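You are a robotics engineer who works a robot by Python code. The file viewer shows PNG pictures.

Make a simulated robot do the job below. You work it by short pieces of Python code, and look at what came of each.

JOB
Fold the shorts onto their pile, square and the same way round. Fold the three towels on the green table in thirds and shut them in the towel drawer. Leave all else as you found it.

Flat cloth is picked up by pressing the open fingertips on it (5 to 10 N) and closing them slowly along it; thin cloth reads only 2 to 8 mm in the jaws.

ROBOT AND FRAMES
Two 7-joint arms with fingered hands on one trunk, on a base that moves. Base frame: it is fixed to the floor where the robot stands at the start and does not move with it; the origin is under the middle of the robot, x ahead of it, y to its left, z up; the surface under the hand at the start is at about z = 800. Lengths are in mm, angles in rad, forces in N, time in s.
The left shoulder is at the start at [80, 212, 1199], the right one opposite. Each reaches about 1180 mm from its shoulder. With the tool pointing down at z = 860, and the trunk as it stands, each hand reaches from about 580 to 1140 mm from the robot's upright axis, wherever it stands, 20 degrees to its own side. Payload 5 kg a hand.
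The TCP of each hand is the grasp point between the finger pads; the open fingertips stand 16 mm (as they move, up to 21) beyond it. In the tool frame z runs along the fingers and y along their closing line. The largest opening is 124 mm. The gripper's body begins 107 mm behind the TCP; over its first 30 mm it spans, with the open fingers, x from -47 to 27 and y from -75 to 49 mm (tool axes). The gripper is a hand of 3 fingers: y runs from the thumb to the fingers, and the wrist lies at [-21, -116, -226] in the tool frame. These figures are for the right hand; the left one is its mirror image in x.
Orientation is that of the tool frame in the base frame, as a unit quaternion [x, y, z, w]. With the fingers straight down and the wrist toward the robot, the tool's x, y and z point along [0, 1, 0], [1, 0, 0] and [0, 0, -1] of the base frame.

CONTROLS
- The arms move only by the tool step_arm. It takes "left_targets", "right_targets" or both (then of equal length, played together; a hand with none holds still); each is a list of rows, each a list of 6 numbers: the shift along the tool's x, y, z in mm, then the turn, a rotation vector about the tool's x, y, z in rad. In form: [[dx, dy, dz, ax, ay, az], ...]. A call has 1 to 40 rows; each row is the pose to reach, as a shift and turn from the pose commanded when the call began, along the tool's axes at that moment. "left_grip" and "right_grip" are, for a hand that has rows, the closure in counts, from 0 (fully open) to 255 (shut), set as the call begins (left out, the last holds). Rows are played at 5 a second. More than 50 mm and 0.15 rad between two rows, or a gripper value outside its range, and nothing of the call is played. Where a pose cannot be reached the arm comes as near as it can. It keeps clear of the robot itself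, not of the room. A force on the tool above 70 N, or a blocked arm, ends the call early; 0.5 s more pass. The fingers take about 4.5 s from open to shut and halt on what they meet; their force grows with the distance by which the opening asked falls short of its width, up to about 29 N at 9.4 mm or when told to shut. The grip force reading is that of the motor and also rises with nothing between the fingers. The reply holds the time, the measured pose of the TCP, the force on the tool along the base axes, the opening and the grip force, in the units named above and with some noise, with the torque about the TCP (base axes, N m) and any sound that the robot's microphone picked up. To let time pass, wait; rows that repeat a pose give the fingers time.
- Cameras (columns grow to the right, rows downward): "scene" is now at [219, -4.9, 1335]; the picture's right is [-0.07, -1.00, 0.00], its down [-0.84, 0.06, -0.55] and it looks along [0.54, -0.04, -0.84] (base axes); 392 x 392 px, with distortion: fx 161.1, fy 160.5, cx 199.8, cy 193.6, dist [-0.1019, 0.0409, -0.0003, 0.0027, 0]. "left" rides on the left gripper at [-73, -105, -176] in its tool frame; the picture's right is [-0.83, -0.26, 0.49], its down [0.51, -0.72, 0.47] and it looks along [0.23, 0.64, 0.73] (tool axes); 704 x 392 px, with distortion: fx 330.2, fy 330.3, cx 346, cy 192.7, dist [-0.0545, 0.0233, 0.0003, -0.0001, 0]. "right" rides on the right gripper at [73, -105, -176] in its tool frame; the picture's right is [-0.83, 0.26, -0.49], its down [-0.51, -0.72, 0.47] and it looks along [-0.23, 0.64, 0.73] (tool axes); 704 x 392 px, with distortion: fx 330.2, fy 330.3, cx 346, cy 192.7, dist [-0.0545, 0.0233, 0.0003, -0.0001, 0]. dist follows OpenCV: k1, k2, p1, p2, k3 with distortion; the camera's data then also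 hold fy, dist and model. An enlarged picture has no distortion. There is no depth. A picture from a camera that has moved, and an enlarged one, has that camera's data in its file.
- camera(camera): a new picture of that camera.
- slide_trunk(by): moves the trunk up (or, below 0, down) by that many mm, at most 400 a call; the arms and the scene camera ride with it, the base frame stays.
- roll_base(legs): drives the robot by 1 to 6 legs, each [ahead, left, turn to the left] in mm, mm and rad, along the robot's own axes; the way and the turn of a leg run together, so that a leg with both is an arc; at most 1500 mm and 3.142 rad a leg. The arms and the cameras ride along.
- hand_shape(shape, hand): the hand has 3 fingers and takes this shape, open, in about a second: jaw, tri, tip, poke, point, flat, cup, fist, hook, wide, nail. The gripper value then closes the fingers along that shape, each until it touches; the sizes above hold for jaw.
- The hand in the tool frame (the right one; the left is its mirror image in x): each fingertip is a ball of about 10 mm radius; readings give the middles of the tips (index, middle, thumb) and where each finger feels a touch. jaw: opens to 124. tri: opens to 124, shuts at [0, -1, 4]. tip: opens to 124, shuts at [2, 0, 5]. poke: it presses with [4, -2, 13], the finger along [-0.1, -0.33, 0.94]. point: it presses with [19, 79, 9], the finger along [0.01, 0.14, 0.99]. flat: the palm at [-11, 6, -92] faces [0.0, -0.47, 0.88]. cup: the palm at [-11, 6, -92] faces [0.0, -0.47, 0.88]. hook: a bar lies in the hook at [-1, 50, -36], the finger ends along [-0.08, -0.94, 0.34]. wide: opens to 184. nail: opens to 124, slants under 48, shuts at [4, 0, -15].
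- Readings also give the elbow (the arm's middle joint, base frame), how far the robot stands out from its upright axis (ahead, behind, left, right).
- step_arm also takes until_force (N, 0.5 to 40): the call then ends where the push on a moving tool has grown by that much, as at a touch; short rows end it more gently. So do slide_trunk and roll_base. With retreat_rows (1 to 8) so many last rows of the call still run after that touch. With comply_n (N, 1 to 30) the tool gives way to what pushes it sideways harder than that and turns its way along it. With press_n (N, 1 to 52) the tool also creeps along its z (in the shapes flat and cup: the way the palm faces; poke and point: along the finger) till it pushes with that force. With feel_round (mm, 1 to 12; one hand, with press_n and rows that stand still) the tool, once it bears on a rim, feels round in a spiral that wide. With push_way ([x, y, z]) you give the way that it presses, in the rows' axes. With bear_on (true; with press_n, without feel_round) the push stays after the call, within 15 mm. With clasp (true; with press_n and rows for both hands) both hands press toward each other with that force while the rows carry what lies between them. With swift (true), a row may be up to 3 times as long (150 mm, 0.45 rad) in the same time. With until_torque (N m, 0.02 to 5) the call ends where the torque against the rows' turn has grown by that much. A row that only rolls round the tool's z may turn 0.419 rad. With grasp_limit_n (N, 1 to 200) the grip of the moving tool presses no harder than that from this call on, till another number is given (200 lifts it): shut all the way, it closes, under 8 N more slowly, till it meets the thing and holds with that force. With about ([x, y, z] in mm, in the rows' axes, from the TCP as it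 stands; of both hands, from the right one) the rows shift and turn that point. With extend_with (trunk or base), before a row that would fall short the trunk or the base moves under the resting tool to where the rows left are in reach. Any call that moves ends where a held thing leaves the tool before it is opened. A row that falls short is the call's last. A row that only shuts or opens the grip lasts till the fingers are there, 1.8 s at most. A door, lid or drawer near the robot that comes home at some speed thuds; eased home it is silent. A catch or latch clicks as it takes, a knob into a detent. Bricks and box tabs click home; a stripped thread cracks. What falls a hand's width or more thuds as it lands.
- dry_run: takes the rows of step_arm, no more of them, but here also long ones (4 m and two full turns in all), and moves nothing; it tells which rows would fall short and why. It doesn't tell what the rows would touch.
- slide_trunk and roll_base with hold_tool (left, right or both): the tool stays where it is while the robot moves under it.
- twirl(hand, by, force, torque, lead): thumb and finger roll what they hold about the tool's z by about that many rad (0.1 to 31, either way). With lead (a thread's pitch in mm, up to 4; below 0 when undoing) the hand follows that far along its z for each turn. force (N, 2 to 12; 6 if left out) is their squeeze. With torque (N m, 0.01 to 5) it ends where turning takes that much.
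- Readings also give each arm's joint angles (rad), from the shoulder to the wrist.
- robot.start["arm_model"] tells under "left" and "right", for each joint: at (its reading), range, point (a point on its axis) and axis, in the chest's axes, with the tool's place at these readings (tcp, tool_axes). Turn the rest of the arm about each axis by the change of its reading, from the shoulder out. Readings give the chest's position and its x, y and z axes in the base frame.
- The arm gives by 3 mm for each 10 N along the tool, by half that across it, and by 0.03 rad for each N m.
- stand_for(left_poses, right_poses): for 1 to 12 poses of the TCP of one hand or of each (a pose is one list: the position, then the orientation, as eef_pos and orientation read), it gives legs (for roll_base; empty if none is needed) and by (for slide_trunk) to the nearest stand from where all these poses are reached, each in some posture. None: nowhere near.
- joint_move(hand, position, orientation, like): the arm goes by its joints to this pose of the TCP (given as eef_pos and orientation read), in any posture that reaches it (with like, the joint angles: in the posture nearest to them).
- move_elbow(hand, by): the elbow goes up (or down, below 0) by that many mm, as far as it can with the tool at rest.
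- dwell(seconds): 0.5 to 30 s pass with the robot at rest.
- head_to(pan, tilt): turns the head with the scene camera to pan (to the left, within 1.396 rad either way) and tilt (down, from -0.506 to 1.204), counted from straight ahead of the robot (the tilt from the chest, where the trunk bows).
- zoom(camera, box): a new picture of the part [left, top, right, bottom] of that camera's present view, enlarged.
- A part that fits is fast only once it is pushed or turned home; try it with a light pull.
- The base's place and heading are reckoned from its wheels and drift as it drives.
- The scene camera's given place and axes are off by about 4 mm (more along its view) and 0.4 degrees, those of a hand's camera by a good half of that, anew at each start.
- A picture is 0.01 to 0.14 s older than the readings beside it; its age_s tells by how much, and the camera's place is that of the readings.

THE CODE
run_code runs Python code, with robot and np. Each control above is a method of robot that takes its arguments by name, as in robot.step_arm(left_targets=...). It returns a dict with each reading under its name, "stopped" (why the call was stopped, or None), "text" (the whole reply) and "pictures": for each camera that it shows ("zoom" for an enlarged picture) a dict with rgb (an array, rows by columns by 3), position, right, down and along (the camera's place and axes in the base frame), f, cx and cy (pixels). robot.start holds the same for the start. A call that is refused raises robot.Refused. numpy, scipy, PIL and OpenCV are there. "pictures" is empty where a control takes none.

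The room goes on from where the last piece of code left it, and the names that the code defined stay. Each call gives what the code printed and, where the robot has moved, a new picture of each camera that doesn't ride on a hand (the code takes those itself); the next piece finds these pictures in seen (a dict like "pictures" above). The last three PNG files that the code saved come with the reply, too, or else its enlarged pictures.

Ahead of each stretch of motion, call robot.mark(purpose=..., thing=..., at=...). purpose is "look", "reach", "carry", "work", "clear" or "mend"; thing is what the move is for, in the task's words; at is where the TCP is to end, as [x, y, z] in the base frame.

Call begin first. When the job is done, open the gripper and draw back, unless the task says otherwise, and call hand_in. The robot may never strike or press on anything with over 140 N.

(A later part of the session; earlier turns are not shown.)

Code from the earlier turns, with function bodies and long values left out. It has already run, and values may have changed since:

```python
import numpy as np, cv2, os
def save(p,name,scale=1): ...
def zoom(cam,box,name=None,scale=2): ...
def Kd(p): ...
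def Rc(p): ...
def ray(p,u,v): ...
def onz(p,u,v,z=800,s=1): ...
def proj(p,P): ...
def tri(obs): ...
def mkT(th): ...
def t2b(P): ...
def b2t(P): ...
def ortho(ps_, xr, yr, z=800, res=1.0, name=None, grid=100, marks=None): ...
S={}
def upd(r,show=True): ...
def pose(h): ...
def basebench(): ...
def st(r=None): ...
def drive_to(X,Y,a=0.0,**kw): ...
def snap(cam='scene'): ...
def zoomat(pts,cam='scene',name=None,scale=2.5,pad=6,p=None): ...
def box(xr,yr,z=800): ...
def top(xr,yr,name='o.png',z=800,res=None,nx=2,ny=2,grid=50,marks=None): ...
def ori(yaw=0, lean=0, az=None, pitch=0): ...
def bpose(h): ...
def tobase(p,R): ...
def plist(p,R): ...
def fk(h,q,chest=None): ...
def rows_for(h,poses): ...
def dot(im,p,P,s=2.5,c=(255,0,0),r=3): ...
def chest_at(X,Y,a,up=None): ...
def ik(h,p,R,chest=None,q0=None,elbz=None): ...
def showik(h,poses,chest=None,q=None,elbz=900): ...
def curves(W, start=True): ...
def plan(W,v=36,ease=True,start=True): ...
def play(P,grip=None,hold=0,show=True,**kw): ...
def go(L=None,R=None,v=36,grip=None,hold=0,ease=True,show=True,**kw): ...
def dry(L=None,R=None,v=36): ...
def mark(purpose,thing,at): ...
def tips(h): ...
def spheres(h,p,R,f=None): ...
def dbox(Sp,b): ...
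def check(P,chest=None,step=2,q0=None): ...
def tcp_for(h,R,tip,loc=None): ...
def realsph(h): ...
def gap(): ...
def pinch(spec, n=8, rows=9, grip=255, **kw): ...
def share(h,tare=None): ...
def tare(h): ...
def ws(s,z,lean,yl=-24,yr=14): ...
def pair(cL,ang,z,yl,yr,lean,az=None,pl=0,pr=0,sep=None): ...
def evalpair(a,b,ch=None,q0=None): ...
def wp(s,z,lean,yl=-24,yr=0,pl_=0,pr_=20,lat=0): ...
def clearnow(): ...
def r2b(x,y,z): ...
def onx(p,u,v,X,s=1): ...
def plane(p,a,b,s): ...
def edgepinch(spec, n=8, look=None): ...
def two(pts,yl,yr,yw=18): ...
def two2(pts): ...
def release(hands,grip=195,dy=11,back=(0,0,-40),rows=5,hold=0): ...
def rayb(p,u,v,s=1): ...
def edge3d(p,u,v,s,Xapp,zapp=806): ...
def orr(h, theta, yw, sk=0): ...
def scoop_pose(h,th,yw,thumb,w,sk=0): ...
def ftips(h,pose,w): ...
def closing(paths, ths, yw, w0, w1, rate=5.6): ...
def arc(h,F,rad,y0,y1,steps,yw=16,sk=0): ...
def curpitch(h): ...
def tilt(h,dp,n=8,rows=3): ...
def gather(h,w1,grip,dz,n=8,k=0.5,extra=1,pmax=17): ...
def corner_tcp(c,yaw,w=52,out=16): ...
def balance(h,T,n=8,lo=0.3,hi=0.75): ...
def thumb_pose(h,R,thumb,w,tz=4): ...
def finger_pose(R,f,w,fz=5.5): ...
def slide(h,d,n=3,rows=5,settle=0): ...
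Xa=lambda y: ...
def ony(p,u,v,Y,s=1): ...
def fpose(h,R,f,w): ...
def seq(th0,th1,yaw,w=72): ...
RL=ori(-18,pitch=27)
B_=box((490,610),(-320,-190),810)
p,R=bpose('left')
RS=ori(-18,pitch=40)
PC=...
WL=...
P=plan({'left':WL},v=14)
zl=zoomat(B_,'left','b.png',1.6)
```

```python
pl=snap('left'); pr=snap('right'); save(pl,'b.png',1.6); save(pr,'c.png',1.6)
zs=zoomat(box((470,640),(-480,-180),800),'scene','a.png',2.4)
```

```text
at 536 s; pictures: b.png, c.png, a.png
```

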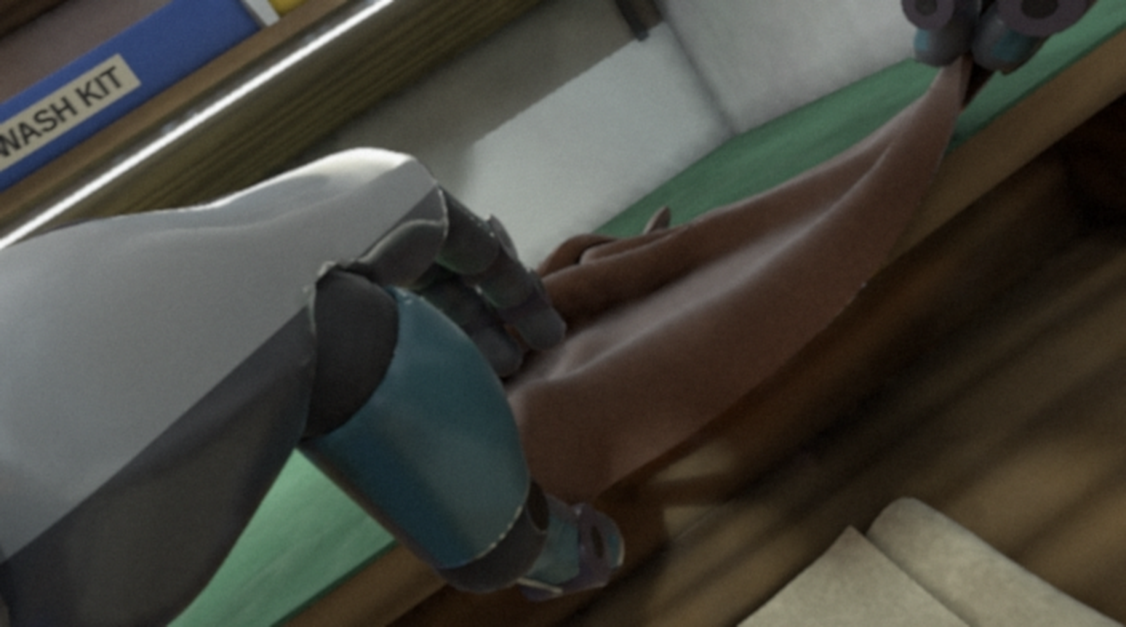

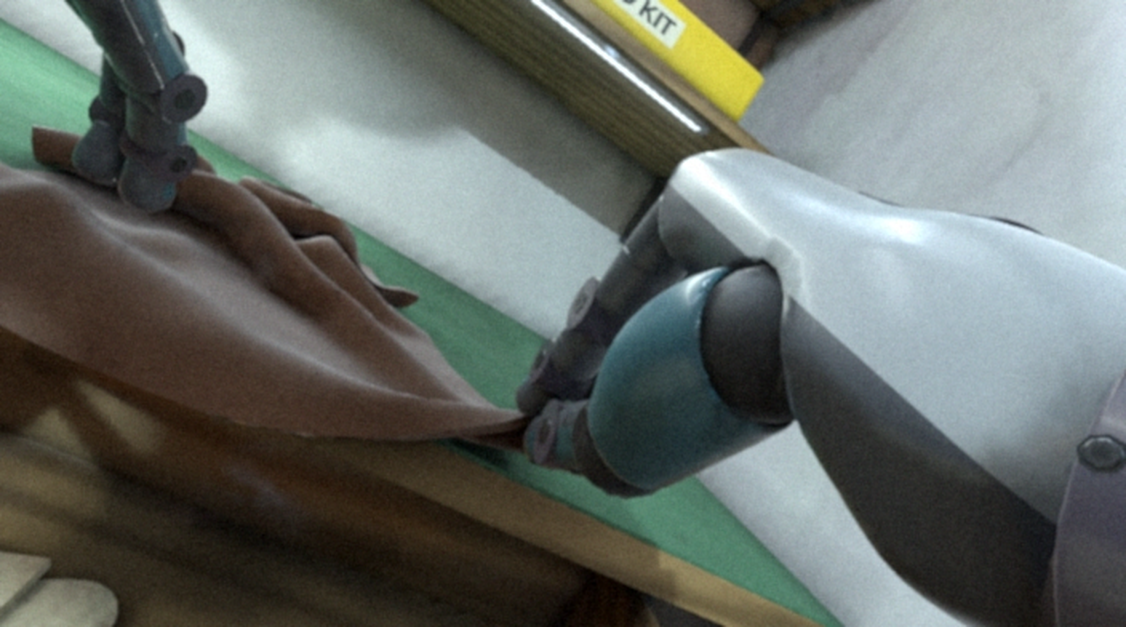

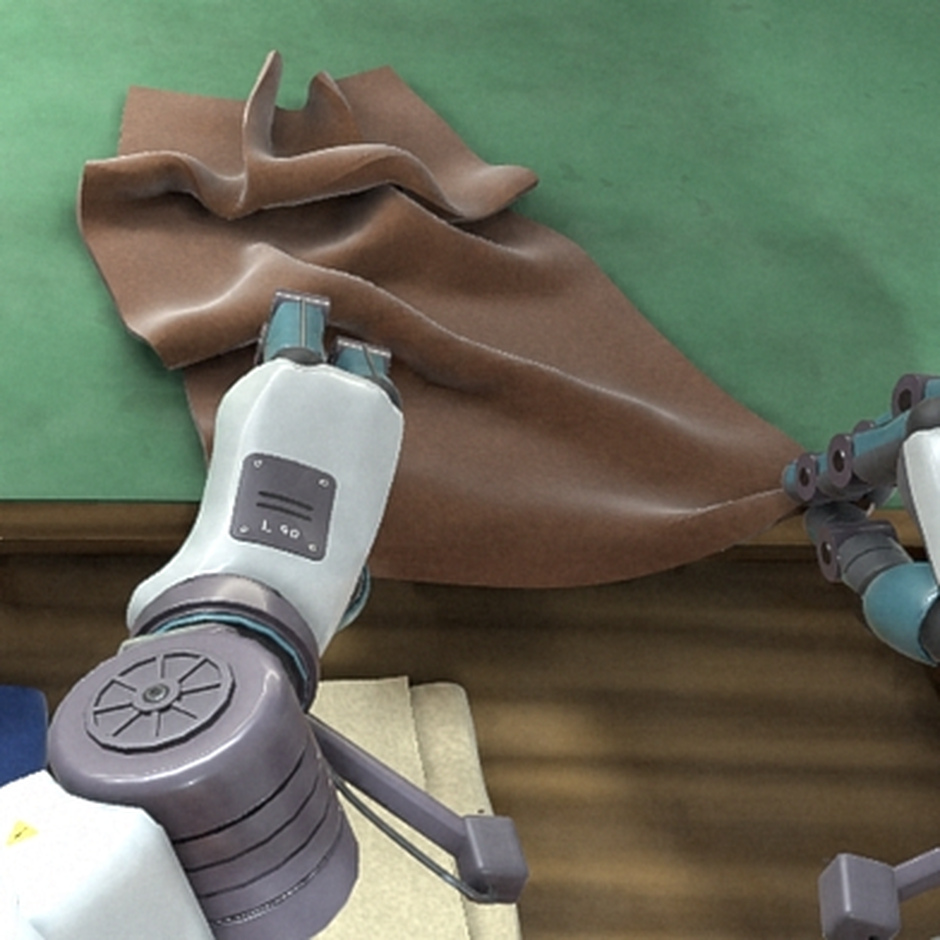

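```python
zl=zoom('left',[290,230,470,380],'b.png',1.6)
def hem3d(pa,pts,sa,pb,curve,sb,tr=(80,600)):
    cv_=np.array(curve,float); cv_=(cv_+.5)/sb-.5
    tt=np.linspace(0,len(cv_)-1,300); C=np.c_[np.interp(tt,np.arange(len(cv_)),cv_[:,0]),np.interp(tt,np.arange(len(cv_)),cv_[:,1])]
    for u,v in pts:
        o,r=rayb(pa,u,v,sa); Q=o+np.arange(*tr,0.5)[:,None]*r; uv=proj(pb,t2b(Q))
        d=np.linalg.norm(uv[:,None]-C[None],axis=2).min(1); i=np.nanargmin(d); print((u,v),np.round(Q[i]),round(d[i],1))
cur=[(280,566),(330,573),(375,578),(450,585),(530,588),(620,578),(700,558),(760,530)]
hem3d(pl,[(592,497),(640,466),(700,427),(800,350),(865,285)],1.6,zs,cur,2.4)
print('right cam'); hem3d(pr,[(0,328),(100,378),(200,415),(300,437)],1.6,zs,cur,2.4)
print('left edge',b2t(onz(zs,186,375,808,2.4)),b2t(onz(zs,207,460,815,2.4)))
print(S.get('left_touch'),[k for k in S if 'left' in k])
```

```text
(592, 497) [ 511. -257.  784.] 0.1
(640, 466) [ 506. -277.  786.] 0.2
(700, 427) [ 502. -302.  786.] 0.2
(800, 350) [ 494. -344.  792.] 0.3
(865, 285) [ 493. -376.  797.] 0.1
right cam
(0, 328) [ 503. -289.  787.] 0.1
(100, 378) [ 499. -322.  787.] 0.2
(200, 415) [ 494. -354.  792.] 0.1
(300, 437) [ 492. -385.  800.] 0.2
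left edge [ 601.2 -222.5  808. ] [ 544.6 -221.   815. ]
[None, None, [-4.1, -47.9, 15.3]] ['left_eef_pos', 'left_orientation', 'left_wrist_force', 'left_torque', 'left_gripper_width', 'left_gripper_force', 'left_shape', 'left_fingertips', 'left_joint angles', 'left_elbow', 'trunk travel left (down, up)', "left joints allow a turn about the tool's z of", 'left_mean force', 'left_touch', 'stopped in row 3 (left hand)', 'stopped in row 2 (left hand)', 'stopped in row 6 (left hand)', 'stopped in row 4 (left hand)']
at 536 s; pictures: b.png
```

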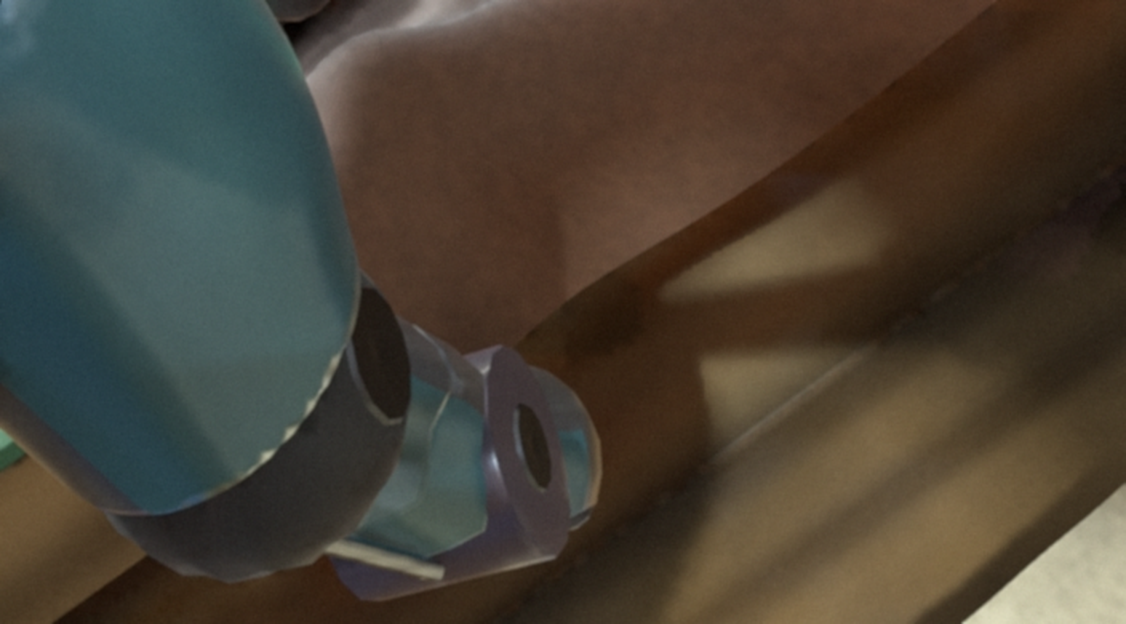

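```python
WL=[thumb_pose('left',RS,(502,-249,768),76),thumb_pose('left',RS,(510,-249,766),76),thumb_pose('left',RS,(520,-249,768),76)]
P=plan({'left':WL},v=7); check(P,step=1)
for q in P['left']: print(ftips('left',q,76).tolist())
play(P,grip=96)
print(tips('left'),clearnow())
zl=zoom('left',[250,190,490,390],'b.png',1.6); zr=zoom('right',[0,20,260,260],'c.png',1.6)
```

```text
left ik err 0.0 margin 0.38 end elbow [ 53.1 172.1 874.1]
   ('left', 'table') (1, 'row', 4, 'sph', 11)
   ('left', 'drawerfront') (19, 'row', 1, 'sph', 18)
   ('left', 'drawerL') (45, 'row', 1, 'sph', 18)
   ('left', 'drawerfront2') (36, 'row', 1, 'sph', 18)
[[570.0, -280.0, 831.0], [579.0, -257.0, 830.0], [502.0, -249.0, 771.0]]
[[572.0, -280.0, 828.0], [581.0, -257.0, 827.0], [504.0, -249.0, 767.0]]
[[580.0, -280.0, 827.0], [589.0, -257.0, 826.0], [512.0, -249.0, 766.0]]
[[585.0, -280.0, 828.0], [594.0, -257.0, 827.0], [518.0, -249.0, 767.0]]
[[588.0, -280.0, 829.0], [596.0, -257.0, 828.0], [520.0, -249.0, 768.0]]
  > left joints allow a turn about the tool's z of: [1.92, -2.443]
  > stops so far: 1
L [ 552.3 -259.3  801.5] z [0.61, -0.19, -0.77] y [0.73, -0.24, 0.64] F [-0.1 -0.6  0.6] w 76.9 gf 0.0 elb [ 51.3 170.  874.1]
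R [ 502.8 -467.7  845.6] z [0.73, -0.05, -0.69] y [0.68, -0.05, 0.73] F [0.1 0.5 0.4] w 0.0 gf 28.6 elb [-183.6 -458.1  895.1]
t 536.8 base [-202.901, -3.611, 0.002] trunk [-494.0, 70.0]
[[ 587.1 -280.3  828.6]
 [ 595.2 -257.6  828.8]
 [ 518.9 -248.3  766.5]] {'l-table': (1, 11), 'l-drawerfront': (23, 18), 'l-drawerL': (48, 18), 'l-drawerfloor': (87, 11), 'l-drawerfront2': (39, 18), 'r-table': (58, 11), 'r-drawerfront': (80, 17), 'r-drawerR': (109, 1), 'r-drawerfloor': (127, 11), 'r-drawerfront2': (94, 14)}
at 537 s; pictures: scene, b.png, c.png
```

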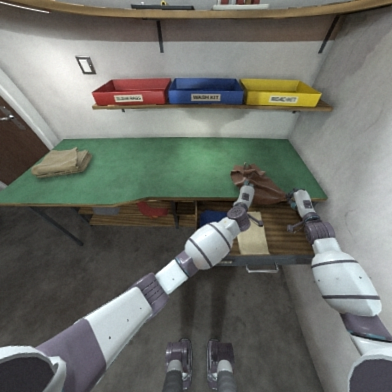

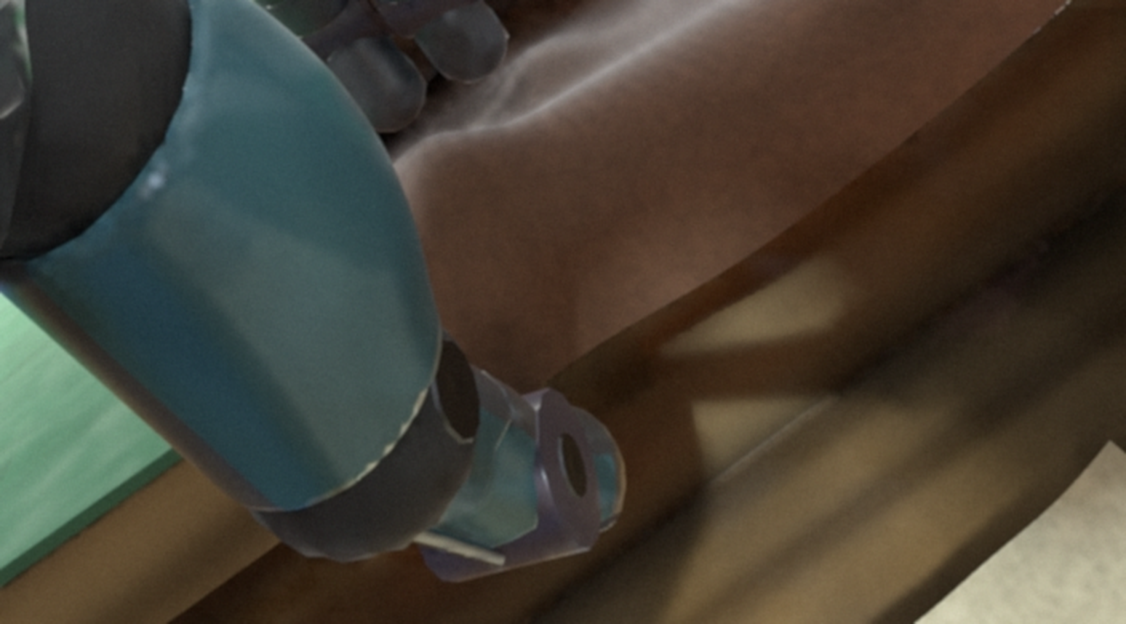

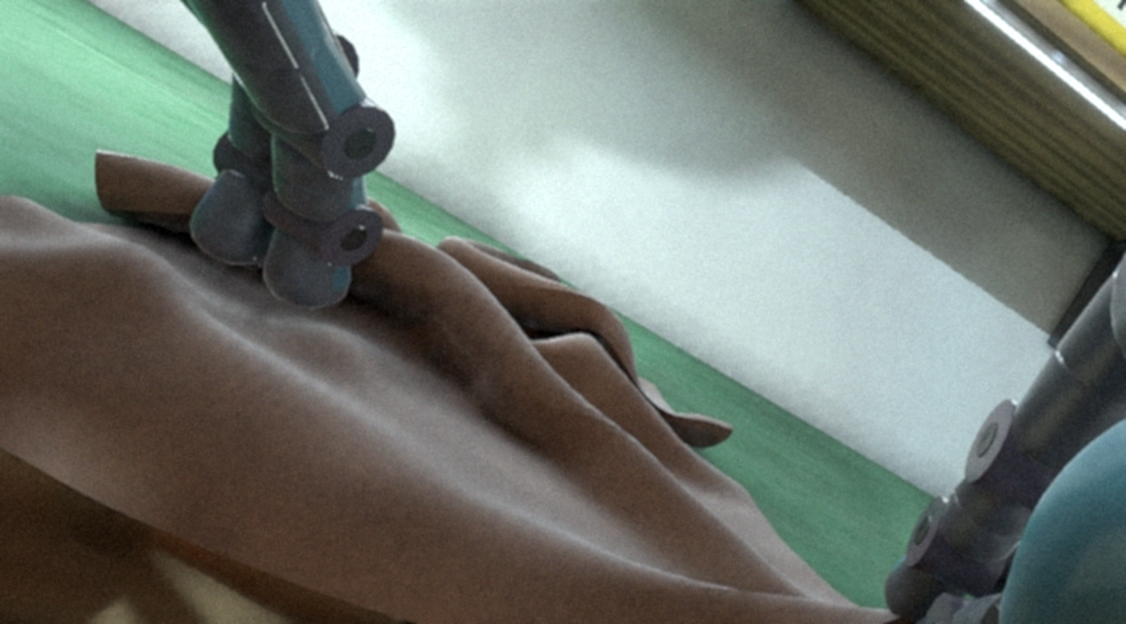

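```python
zs=zoomat(box((470,600),(-380,-200),800),'scene','a.png',2.4)
pr=snap('right')
print(np.round(proj(zl,t2b([[511,-257,784],[506,-277,786],[502,-302,786],[494,-344,792]]))*1.6))
print(np.round(proj(zs,t2b([[511,-257,784],[506,-277,786],[502,-302,786],[494,-344,792]]))*2.4))
hem3d(zl,[(552,380),(600,345),(700,282),(800,218)],1.6,zr,[(-150,385),(0,450),(100,500),(200,548),(300,592),(380,620)],1.6)
```

```text
[[ 560.  375.]
 [ 658.  309.]
 [ 787.  231.]
 [1000.   65.]]
[[349. 573.]
 [422. 582.]
 [511. 593.]
 [669. 602.]]
(552, 380) [ 576. -250.  751.] 0.1
(600, 345) [ 546. -265.  766.] 0.1
(700, 282) [ 780. -313.  642.] 0.0
(800, 218) [ 574. -322.  748.] 0.8
at 537 s; pictures: a.png
```

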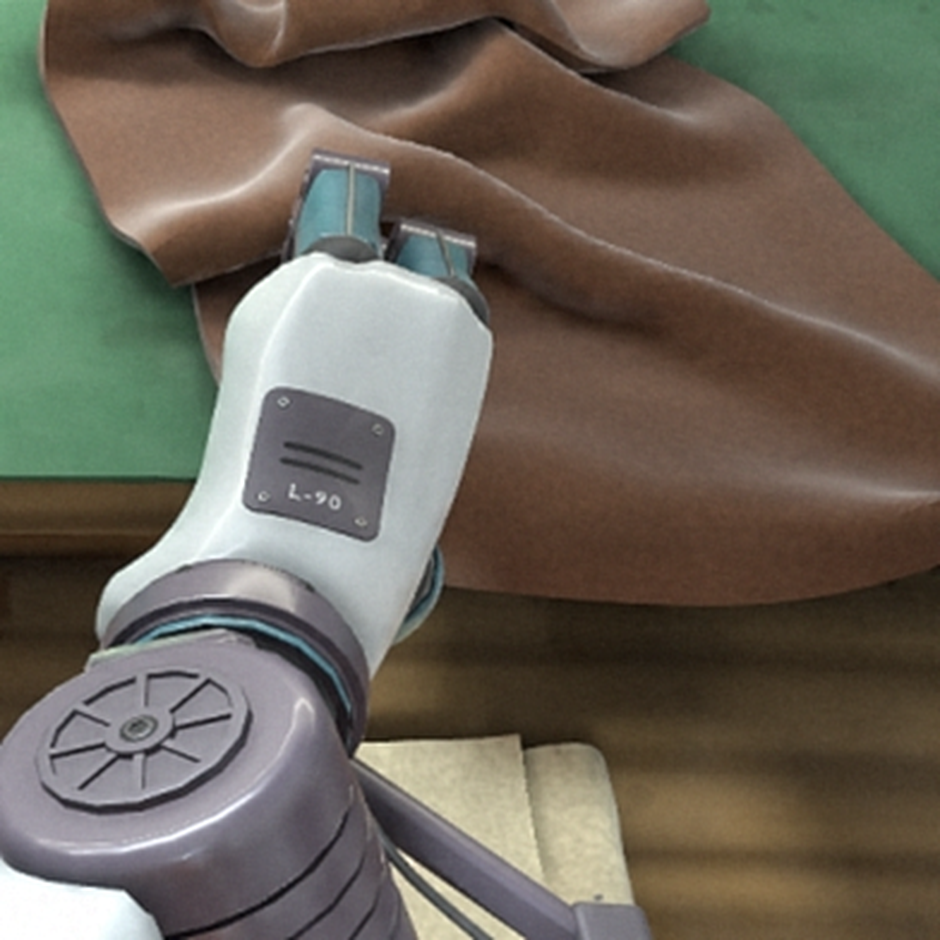

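```python
pt=[(76,(519,-248,768)),(58,(519,-248,779)),(40,(517,-248,791)),(20,(513,-248,804)),(0,(512,-248,816))]
ws=[a for a,b in pt][::-1]; xs=np.array([b for a,b in pt],float)[::-1]
P={'left':[]}
for i in range(1,15):
    w_=max(0,76.9-5.6*i); P['left'].append(thumb_pose('left',RS,[np.interp(w_,ws,xs[:,k]) for k in range(3)],w_))
check(P)
mark('reach','brown towel',P['left'][-1][0]); play(P,grip=255,hold=3)
print(tips('left'),clearnow())
zl=zoom('left',[250,150,490,350],'b.png',1.6); zr=zoom('right',[0,20,260,260],'c.png',1.6)
zs=zoomat(box((470,640),(-480,-180),800),'scene','a.png',2.4)
```

```text
left ik err 0.0 margin 0.38 end elbow [ 32.8 190.3 863.8]
   ('left', 'table') (4, 'row', 0, 'sph', 11)
   ('left', 'drawerfront') (22, 'row', 0, 'sph', 18)
   ('left', 'drawerL') (47, 'row', 0, 'sph', 18)
   ('left', 'drawerfront2') (38, 'row', 0, 'sph', 18)
  > left joints allow a turn about the tool's z of: [1.92, -2.443]
  > stops so far: 1
L [ 517.1 -249.7  825.8] z [0.62, -0.2, -0.76] y [0.72, -0.24, 0.65] F [ 0.1 -0.4  0.6] w 0.0 gf 28.5 elb [ 34.  192.3 864. ]
R [ 502.8 -467.7  845.6] z [0.73, -0.05, -0.69] y [0.68, -0.05, 0.73] F [-0.1  0.6  0.1] w 0.0 gf 29.4 elb [-183.8 -458.   894. ]
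t 540.5 base [-202.901, -3.611, 0.002] trunk [-494.0, 70.0]
[[ 520.6 -261.3  824.5]
 [ 525.  -236.   823. ]
 [ 511.7 -248.1  814.3]] {'l-table': (39, 11), 'l-drawerfront': (32, 18), 'l-drawerL': (56, 18), 'l-drawerfloor': (111, 11), 'l-drawerfront2': (51, 18), 'r-table': (58, 11), 'r-drawerfront': (80, 17), 'r-drawerR': (109, 1), 'r-drawerfloor': (127, 11), 'r-drawerfront2': (94, 14)}
at 541 s; pictures: scene, b.png, c.png, a.png
```

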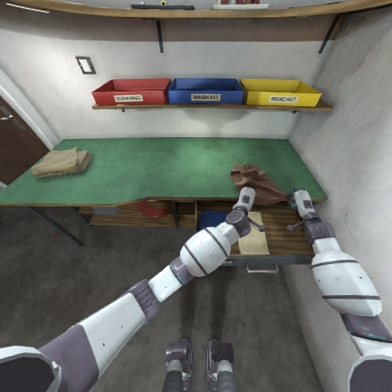

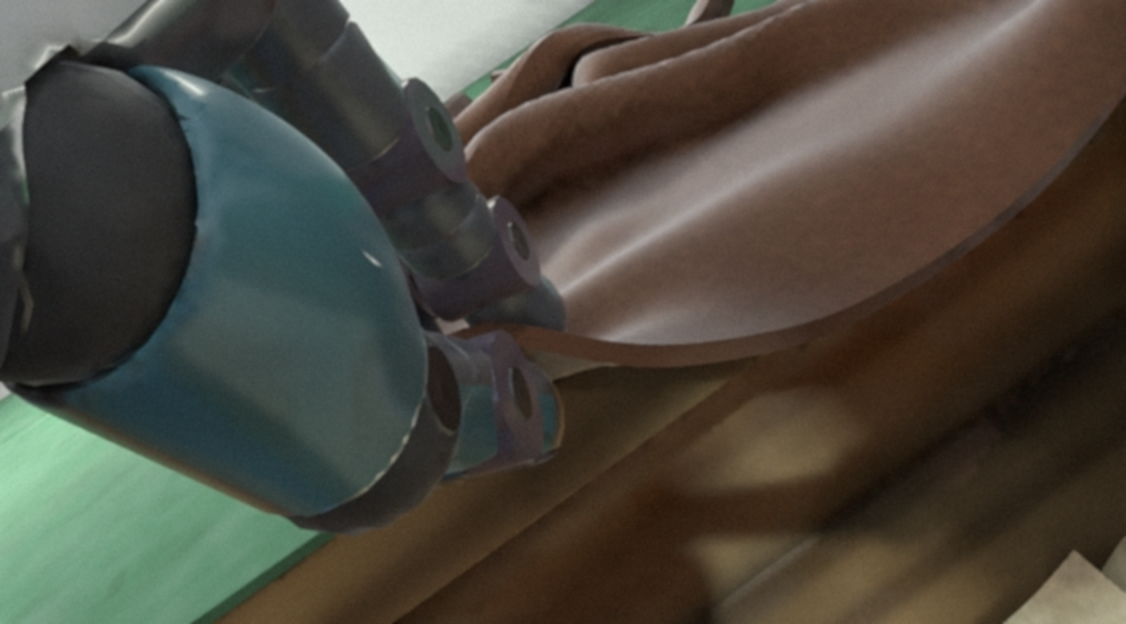

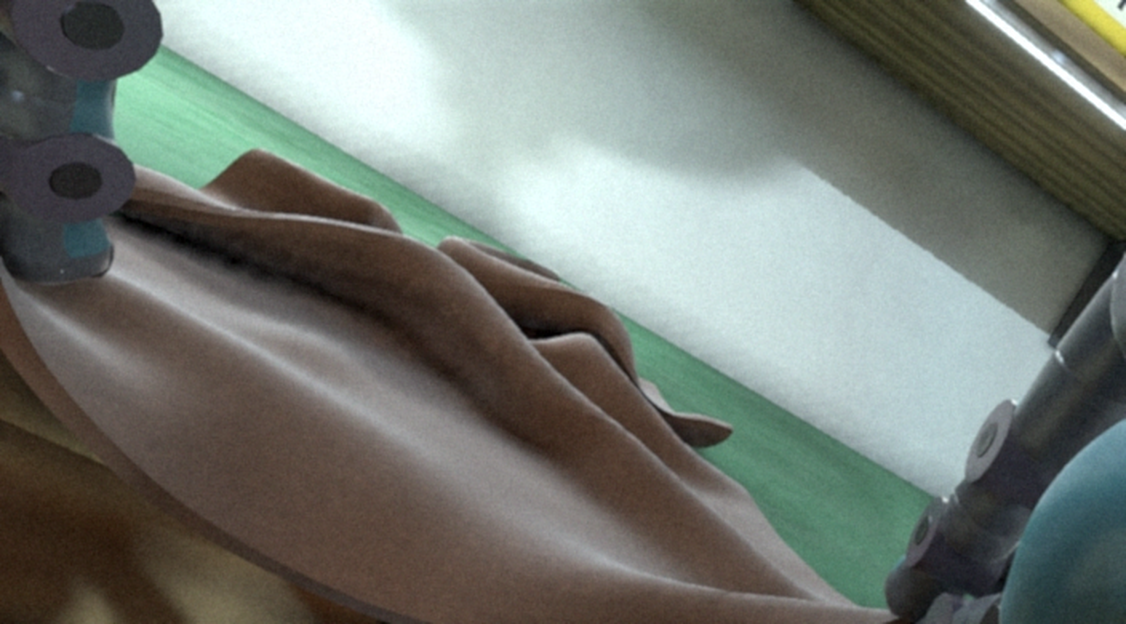

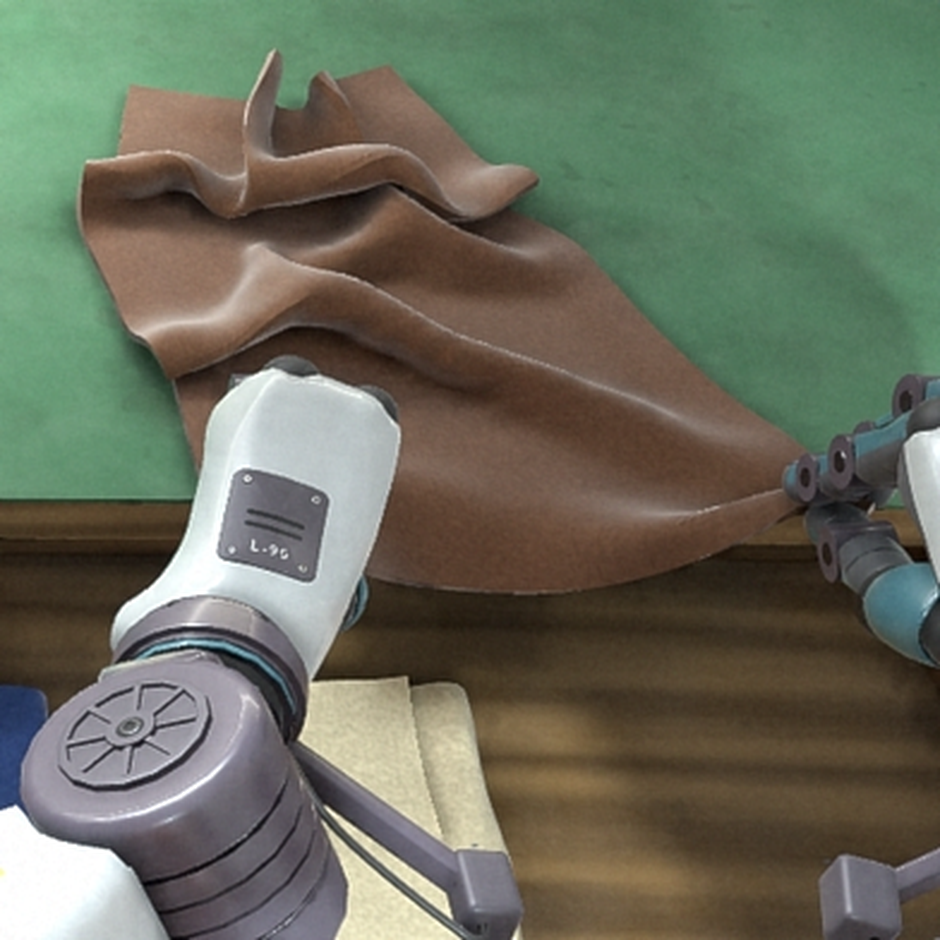

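```python
def pair(pts):
    W={'left':[],'right':[]}
    for x,yc,z,p,hf,yl_,yr_ in pts:
        W['left'].append((np.array([x,yc+hf,z],float),ori(yl_,pitch=p))); W['right'].append((np.array([x,yc-hf,z],float),ori(yr_,pitch=p)))
    return W
W=pair([(520,-345,900,49,110,-18,-2),(535,-295,1020,57,111,-18,4),(530,-170,1185,66,112,-18,12),(505,0,1285,70,113,-18,18)])
P=plan(W,v=38); check(P); print(dry(L=W['left'],R=W['right']))
print(len(P['left']))
for h in P:
    q=None
    for p_,R_ in P[h][::3]:
        q,f,e,m=ik(h,p_,R_,None,q); print(h[0],np.round(p_),np.round(f['pts'][3]),round(m.min(),2))
```

```text
left ik err 0.0 margin 0.18 end elbow [  65.6  514.  1004.9]
right ik err 0.0 margin 0.18 end elbow [  55.3 -383.9  908. ]
   ('left', 'table') (46, 'row', 0, 'sph', 11)
   ('left', 'drawerfront') (38, 'row', 0, 'sph', 18)
   ('left', 'drawerfront2') (57, 'row', 0, 'sph', 18)
   arms apart 82
dry 19 rows: every row is in reach
True
18
l [ 517. -247.  846.] [ 32. 195. 863.] 0.43
l [ 527. -217.  952.] [ 43. 220. 867.] 0.48
l [ 535. -167. 1050.] [ 70. 261. 883.] 0.56
l [ 532. -101. 1142.] [ 96. 317. 909.] 0.42
l [ 527.  -22. 1214.] [106. 388. 942.] 0.3
l [ 512.   74. 1269.] [ 85. 479. 987.] 0.2
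r [ 508. -465.  859.] [-179. -464.  897.] 0.68
r [ 529. -438.  949.] [-155. -489.  913.] 0.59
r [ 535. -389. 1050.] [-128. -504.  924.] 0.47
r [ 532. -324. 1142.] [ -86. -499.  926.] 0.36
r [ 527. -246. 1214.] [ -29. -471.  920.] 0.27
r [ 512. -151. 1269.] [  34. -413.  911.] 0.19
at 541 s; pictures: scene
```

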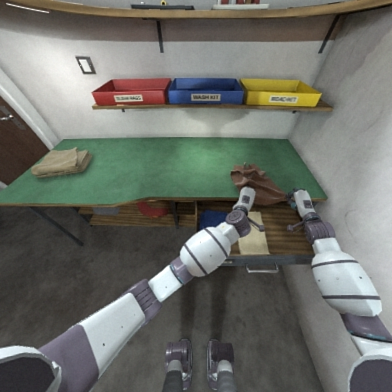

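```python
mark('carry','brown towel',[505,0,1285]); play(P)
print(clearnow())
save(snap('scene'),'a.png',2.4); save(snap('left'),'b.png',1.6); save(snap('right'),'c.png',1.6)
```

```text
> left joints allow a turn about the tool's z of: [1.047, -2.269]
  > right joints allow a turn about the tool's z of: [2.269, -1.222]
  > stops so far: 1
L [ 506.2  113.3 1285.1] z [0.89, -0.29, -0.35] y [0.33, -0.11, 0.94] F [-0.3 -1.   0.5] w 0.0 gf 29.1 elb [  67.3  513.5 1004.9]
R [ 503.1 -113.1 1285.3] z [0.9, 0.29, -0.34] y [0.32, 0.11, 0.94] F [-0.3  0.5 -0.3] w 0.0 gf 28.8 elb [  53.9 -385.1  908.1]
t 544.8 base [-202.943, -3.702, 0.0] trunk [-494.0, 70.0]
{'r-drawerfront': (126, 20)}
at 546 s; pictures: scene, a.png, b.png, c.png
```

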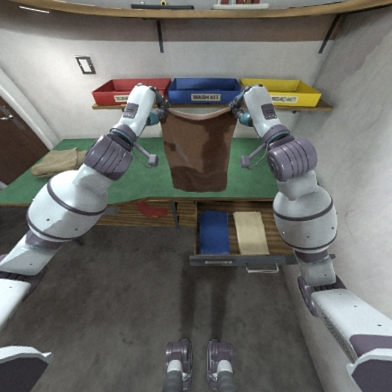

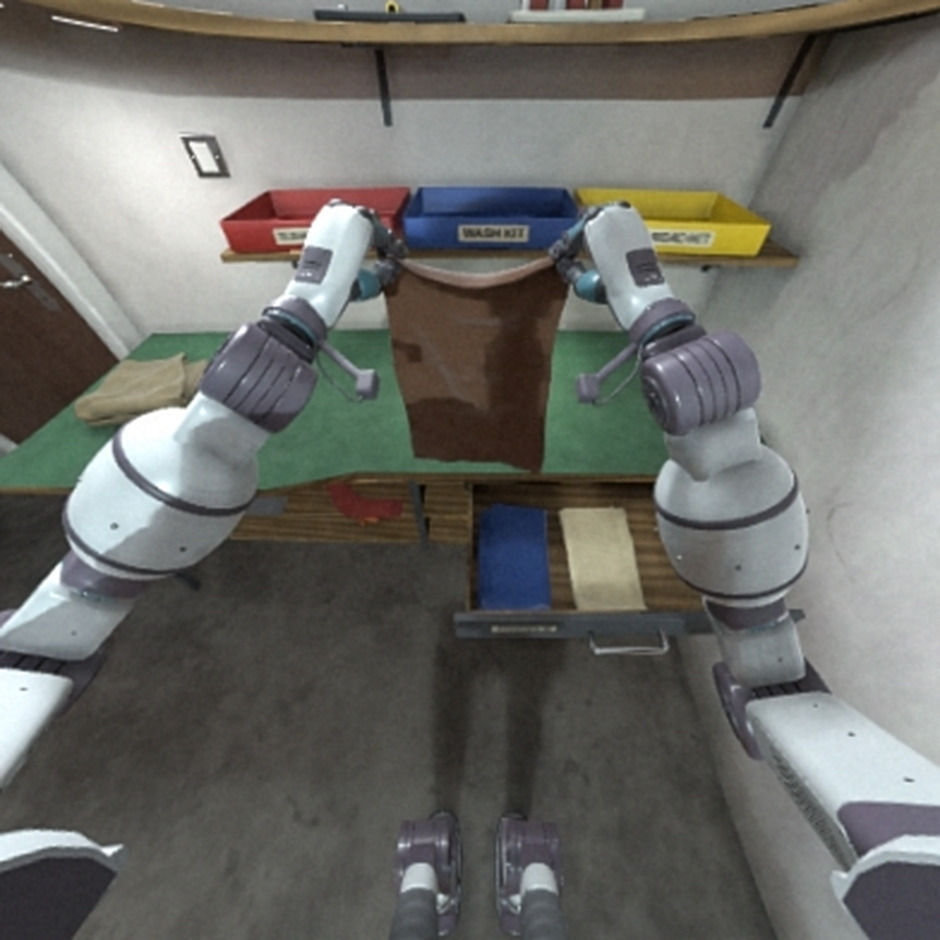

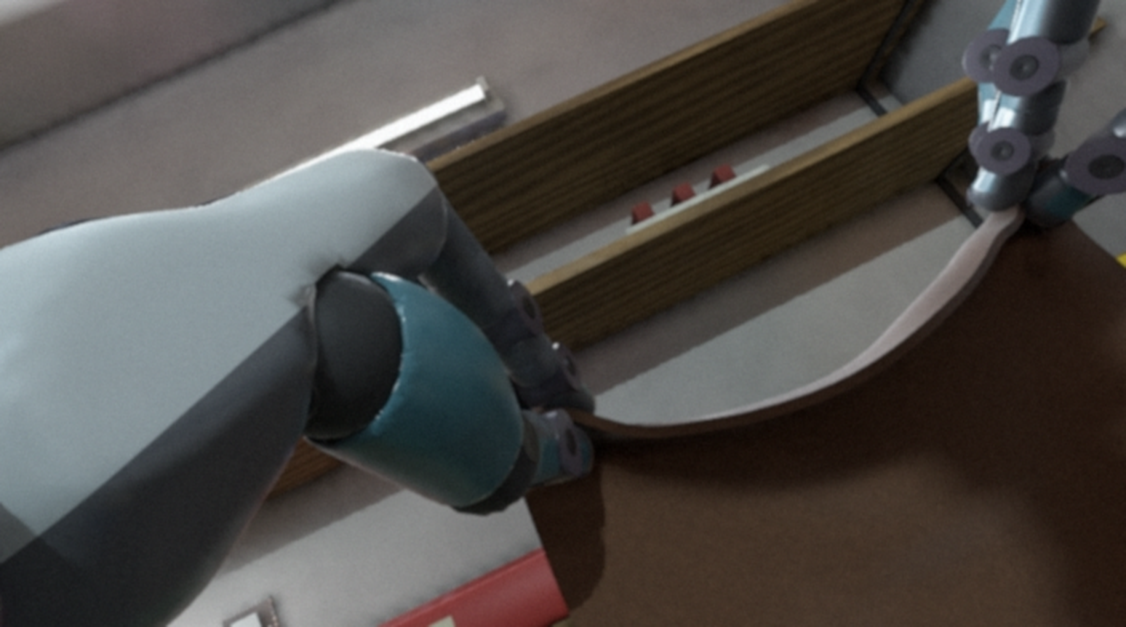

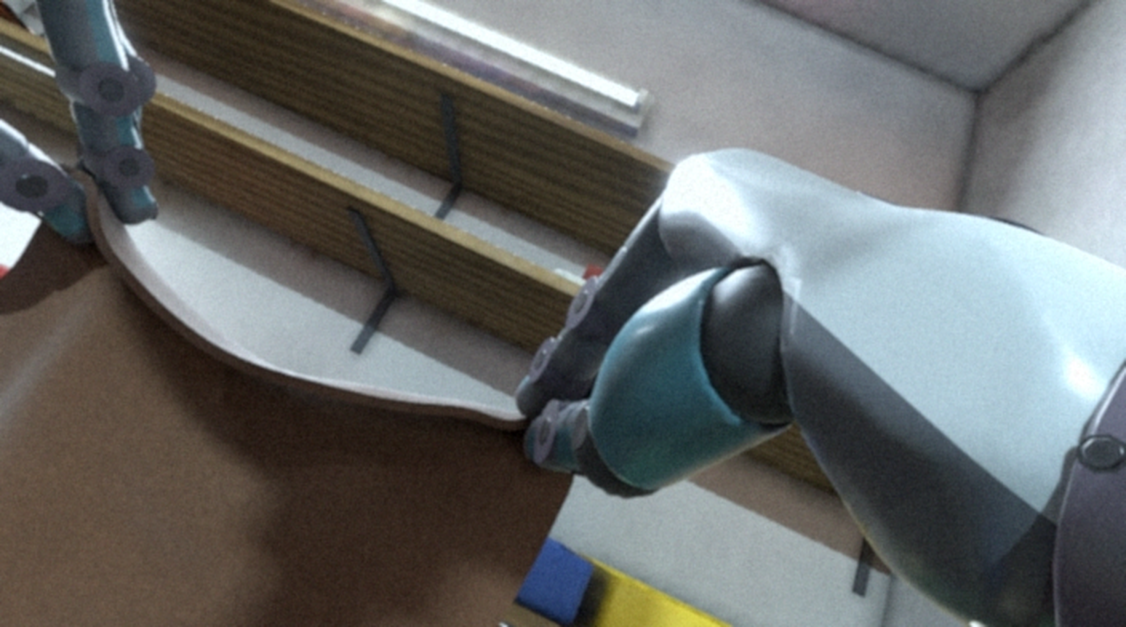

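```python
zs=zoom('scene',[140,95,260,215],'a.png',2.4)
```

```text
at 548 s; pictures: a.png
```

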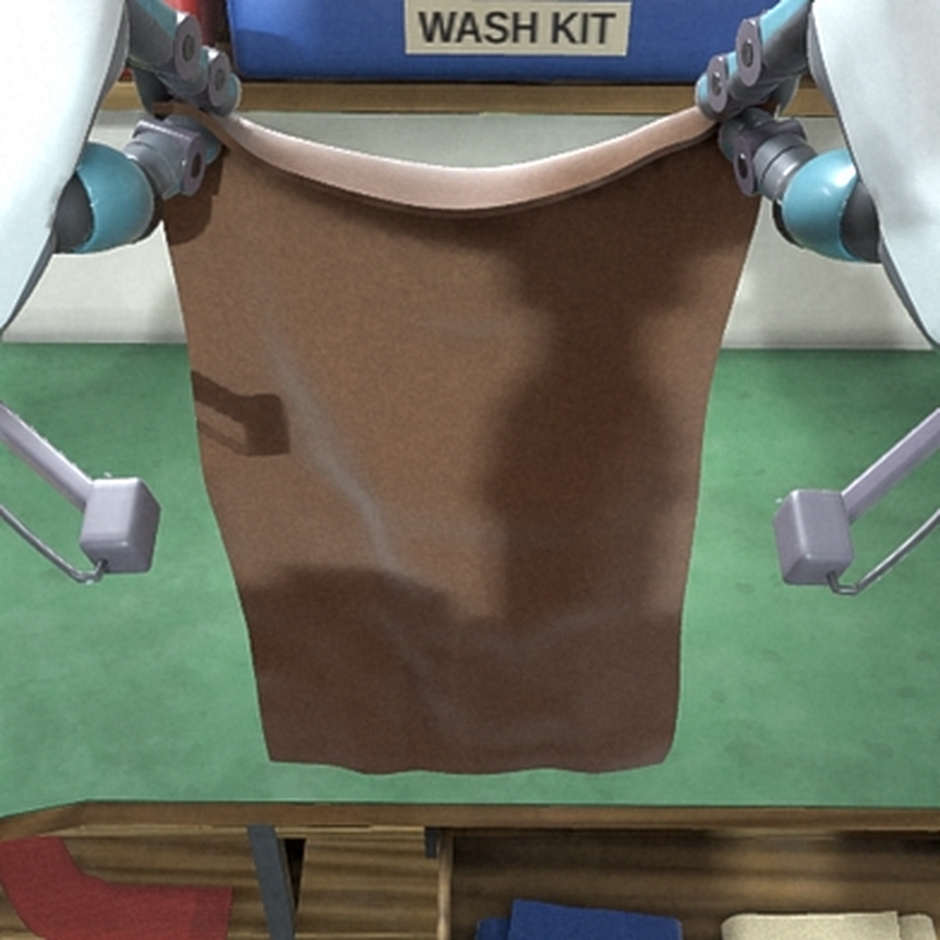

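```python
for X in (525,535):
    print(X,[np.round(onx(zs,u,v,X,2.4)).tolist() for u,v in [(270,760),(470,772),(668,763),(165,228),(757,212),(200,460),(700,460)]])
print(b2t(zs['position']))
print('hem',np.round(onx(zs,470,210,495,2.4)),np.round(onx(zs,470,168,530,2.4)),np.round(onx(zs,152,110,495,2.4)),np.round(onx(zs,783,105,505,2.4)))
```

```text
525 [[525.0, 133.0, 861.0], [525.0, -2.0, 848.0], [525.0, -135.0, 857.0], [525.0, 135.0, 1218.0], [525.0, -130.0, 1225.0], [525.0, 140.0, 1096.0], [525.0, -123.0, 1096.0]]
535 [[535.0, 135.0, 850.0], [535.0, -2.0, 837.0], [535.0, -138.0, 846.0], [535.0, 138.0, 1213.0], [535.0, -133.0, 1220.0], [535.0, 143.0, 1089.0], [535.0, -125.0, 1089.0]]
[ -21.2   -2.1 1462.6]
hem [ 495.   -2. 1239.] [ 530.   -2. 1242.] [ 495.  124. 1278.] [ 505. -129. 1276.]
at 548 s; pictures: none, as the robot has not moved
```

```python
W=two([(498,1235,67),(501,1180,64),(565,1170,61),(660,1135,57),(730,1075,52),(790,995,46),(840,940,43),(880,902,42)],119,-119)
P=plan(W,v=32); check(P)
if dry(L=W['left'],R=W['right']):
    mark('work','brown towel',[880,0,902]); play(P)
    print(clearnow())
    T_=top((420,950),(-260,260),name='a.png',z=803)
    save(snap('left'),'b.png',1.6); save(snap('right'),'c.png',1.6)
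```

```text
left ik err 0.0 margin 0.17 end elbow [ 245.7  343.5 1071.9]
right ik err 0.0 margin 0.17 end elbow [ 239.2 -331.8 1054.3]
   arms apart 173
dry 18 rows: every row is in reach
  > left joints allow a turn about the tool's z of: [0.873, -2.094]
  > right joints allow a turn about the tool's z of: [0.0, 0.0]
  > stops so far: 1
L [880.  117.6 902.5] z [0.63, -0.21, -0.74] y [0.71, -0.23, 0.67] F [-0.2 -1.8 -0.4] w 0.0 gf 28.8 elb [ 245.5  342.9 1072.1]
R [ 881.2 -116.8  902.4] z [0.64, 0.21, -0.74] y [0.7, 0.23, 0.67] F [-0.2  2.3  0.2] w 0.0 gf 28.9 elb [ 240.6 -330.7 1056. ]
t 552.3 base [-202.901, -3.611, 0.0] trunk [-494.0, 70.0]
{'l-table': (77, 11), 'r-table': (77, 11)}
at 553 s; pictures: scene, a.png, b.png, c.png
```

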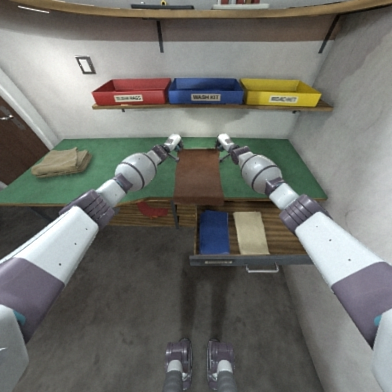

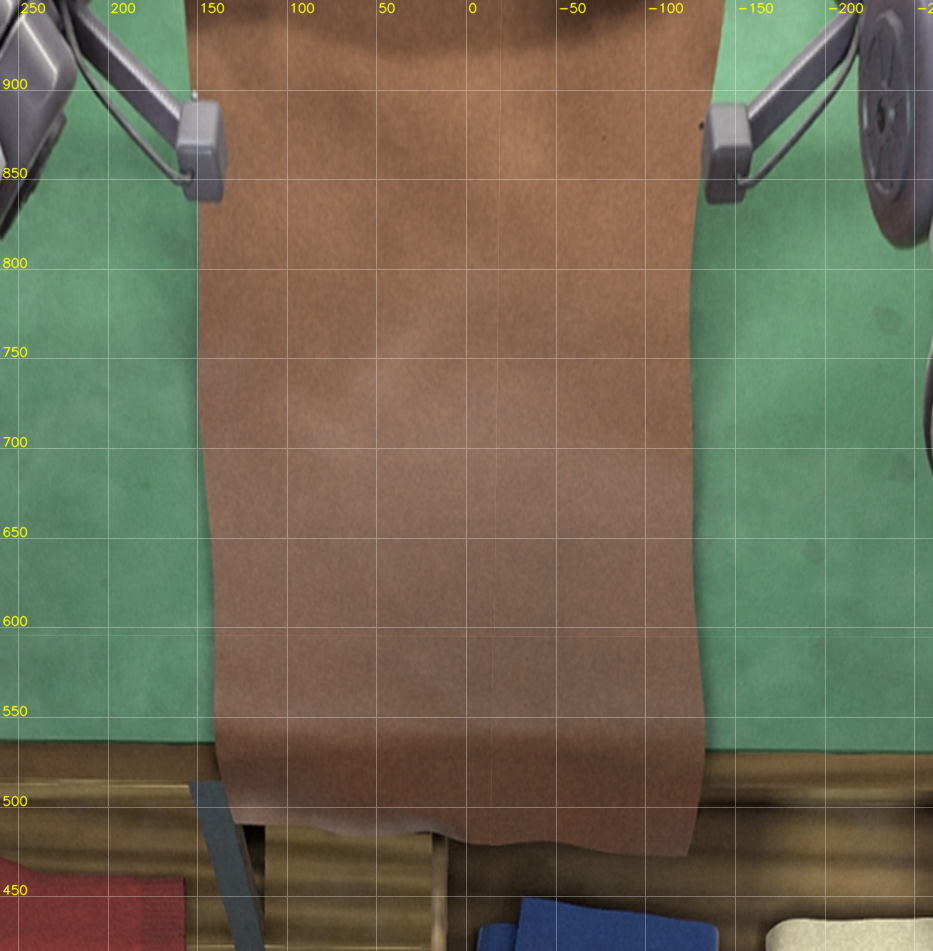

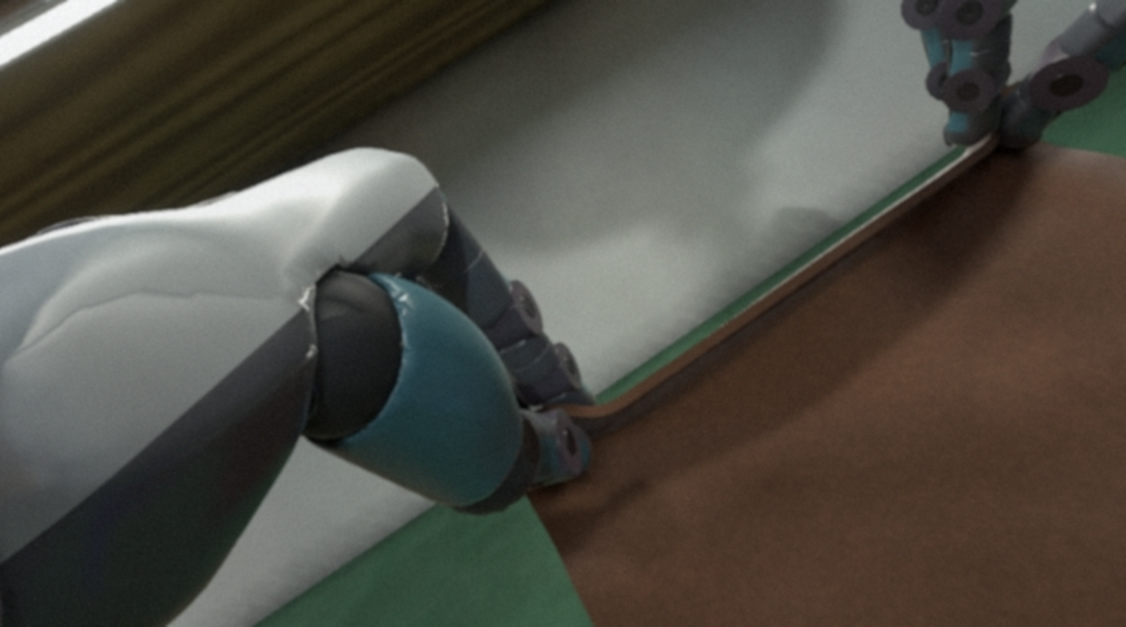

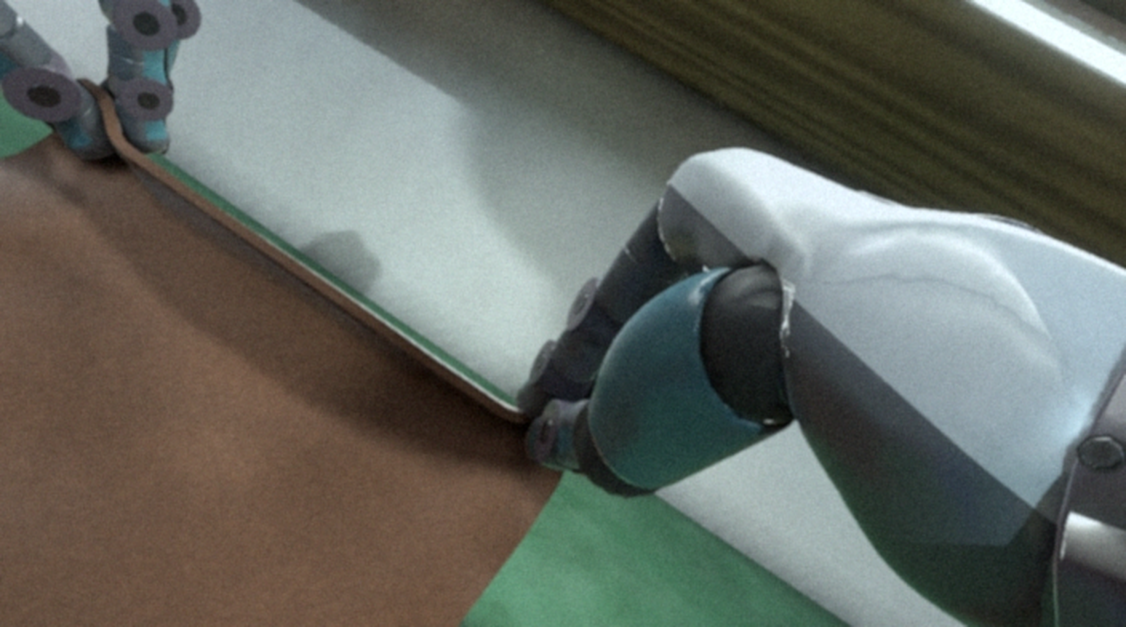

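```python
WL=[(np.array([892,118,902.]),ori(-18,pitch=42))]; WR=[(np.array([906,-113,903.]),ori(18,pitch=42))]
P=plan({'left':WL,'right':WR},v=9); check(P)
if dry(L=WL,R=WR,v=9):
    play(P)
    T_=top((420,950),(-260,260),name='a.png',z=803)
    save(snap('left'),'b.png',1.6); save(snap('right'),'c.png',1.6)
```

```text
left ik err 0.0 margin 0.71 end elbow [ 255.9  329.4 1082.5]
right ik err 0.0 margin 0.61 end elbow [ 269.1 -309.6 1097. ]
   arms apart 170
dry 3 rows: every row is in reach
  > left joints allow a turn about the tool's z of: [0.698, -1.92]
  > right joints allow a turn about the tool's z of: [0.0, 0.0]
  > stops so far: 1
L [891.9 118.7 902.2] z [0.64, -0.21, -0.74] y [0.71, -0.22, 0.67] F [-0.2 -1.7  0.1] w 0.0 gf 29.0 elb [ 254.8  329.  1080.2]
R [ 906.  -113.6  903.2] z [0.63, 0.21, -0.75] y [0.71, 0.24, 0.67] F [-0.5  1.9  0.3] w 0.0 gf 28.7 elb [ 271.2 -311.5 1100.8]
t 554.4 base [-202.943, -3.702, 0.0] trunk [-494.0, 70.0]
at 555 s; pictures: scene, a.png, b.png, c.png
```

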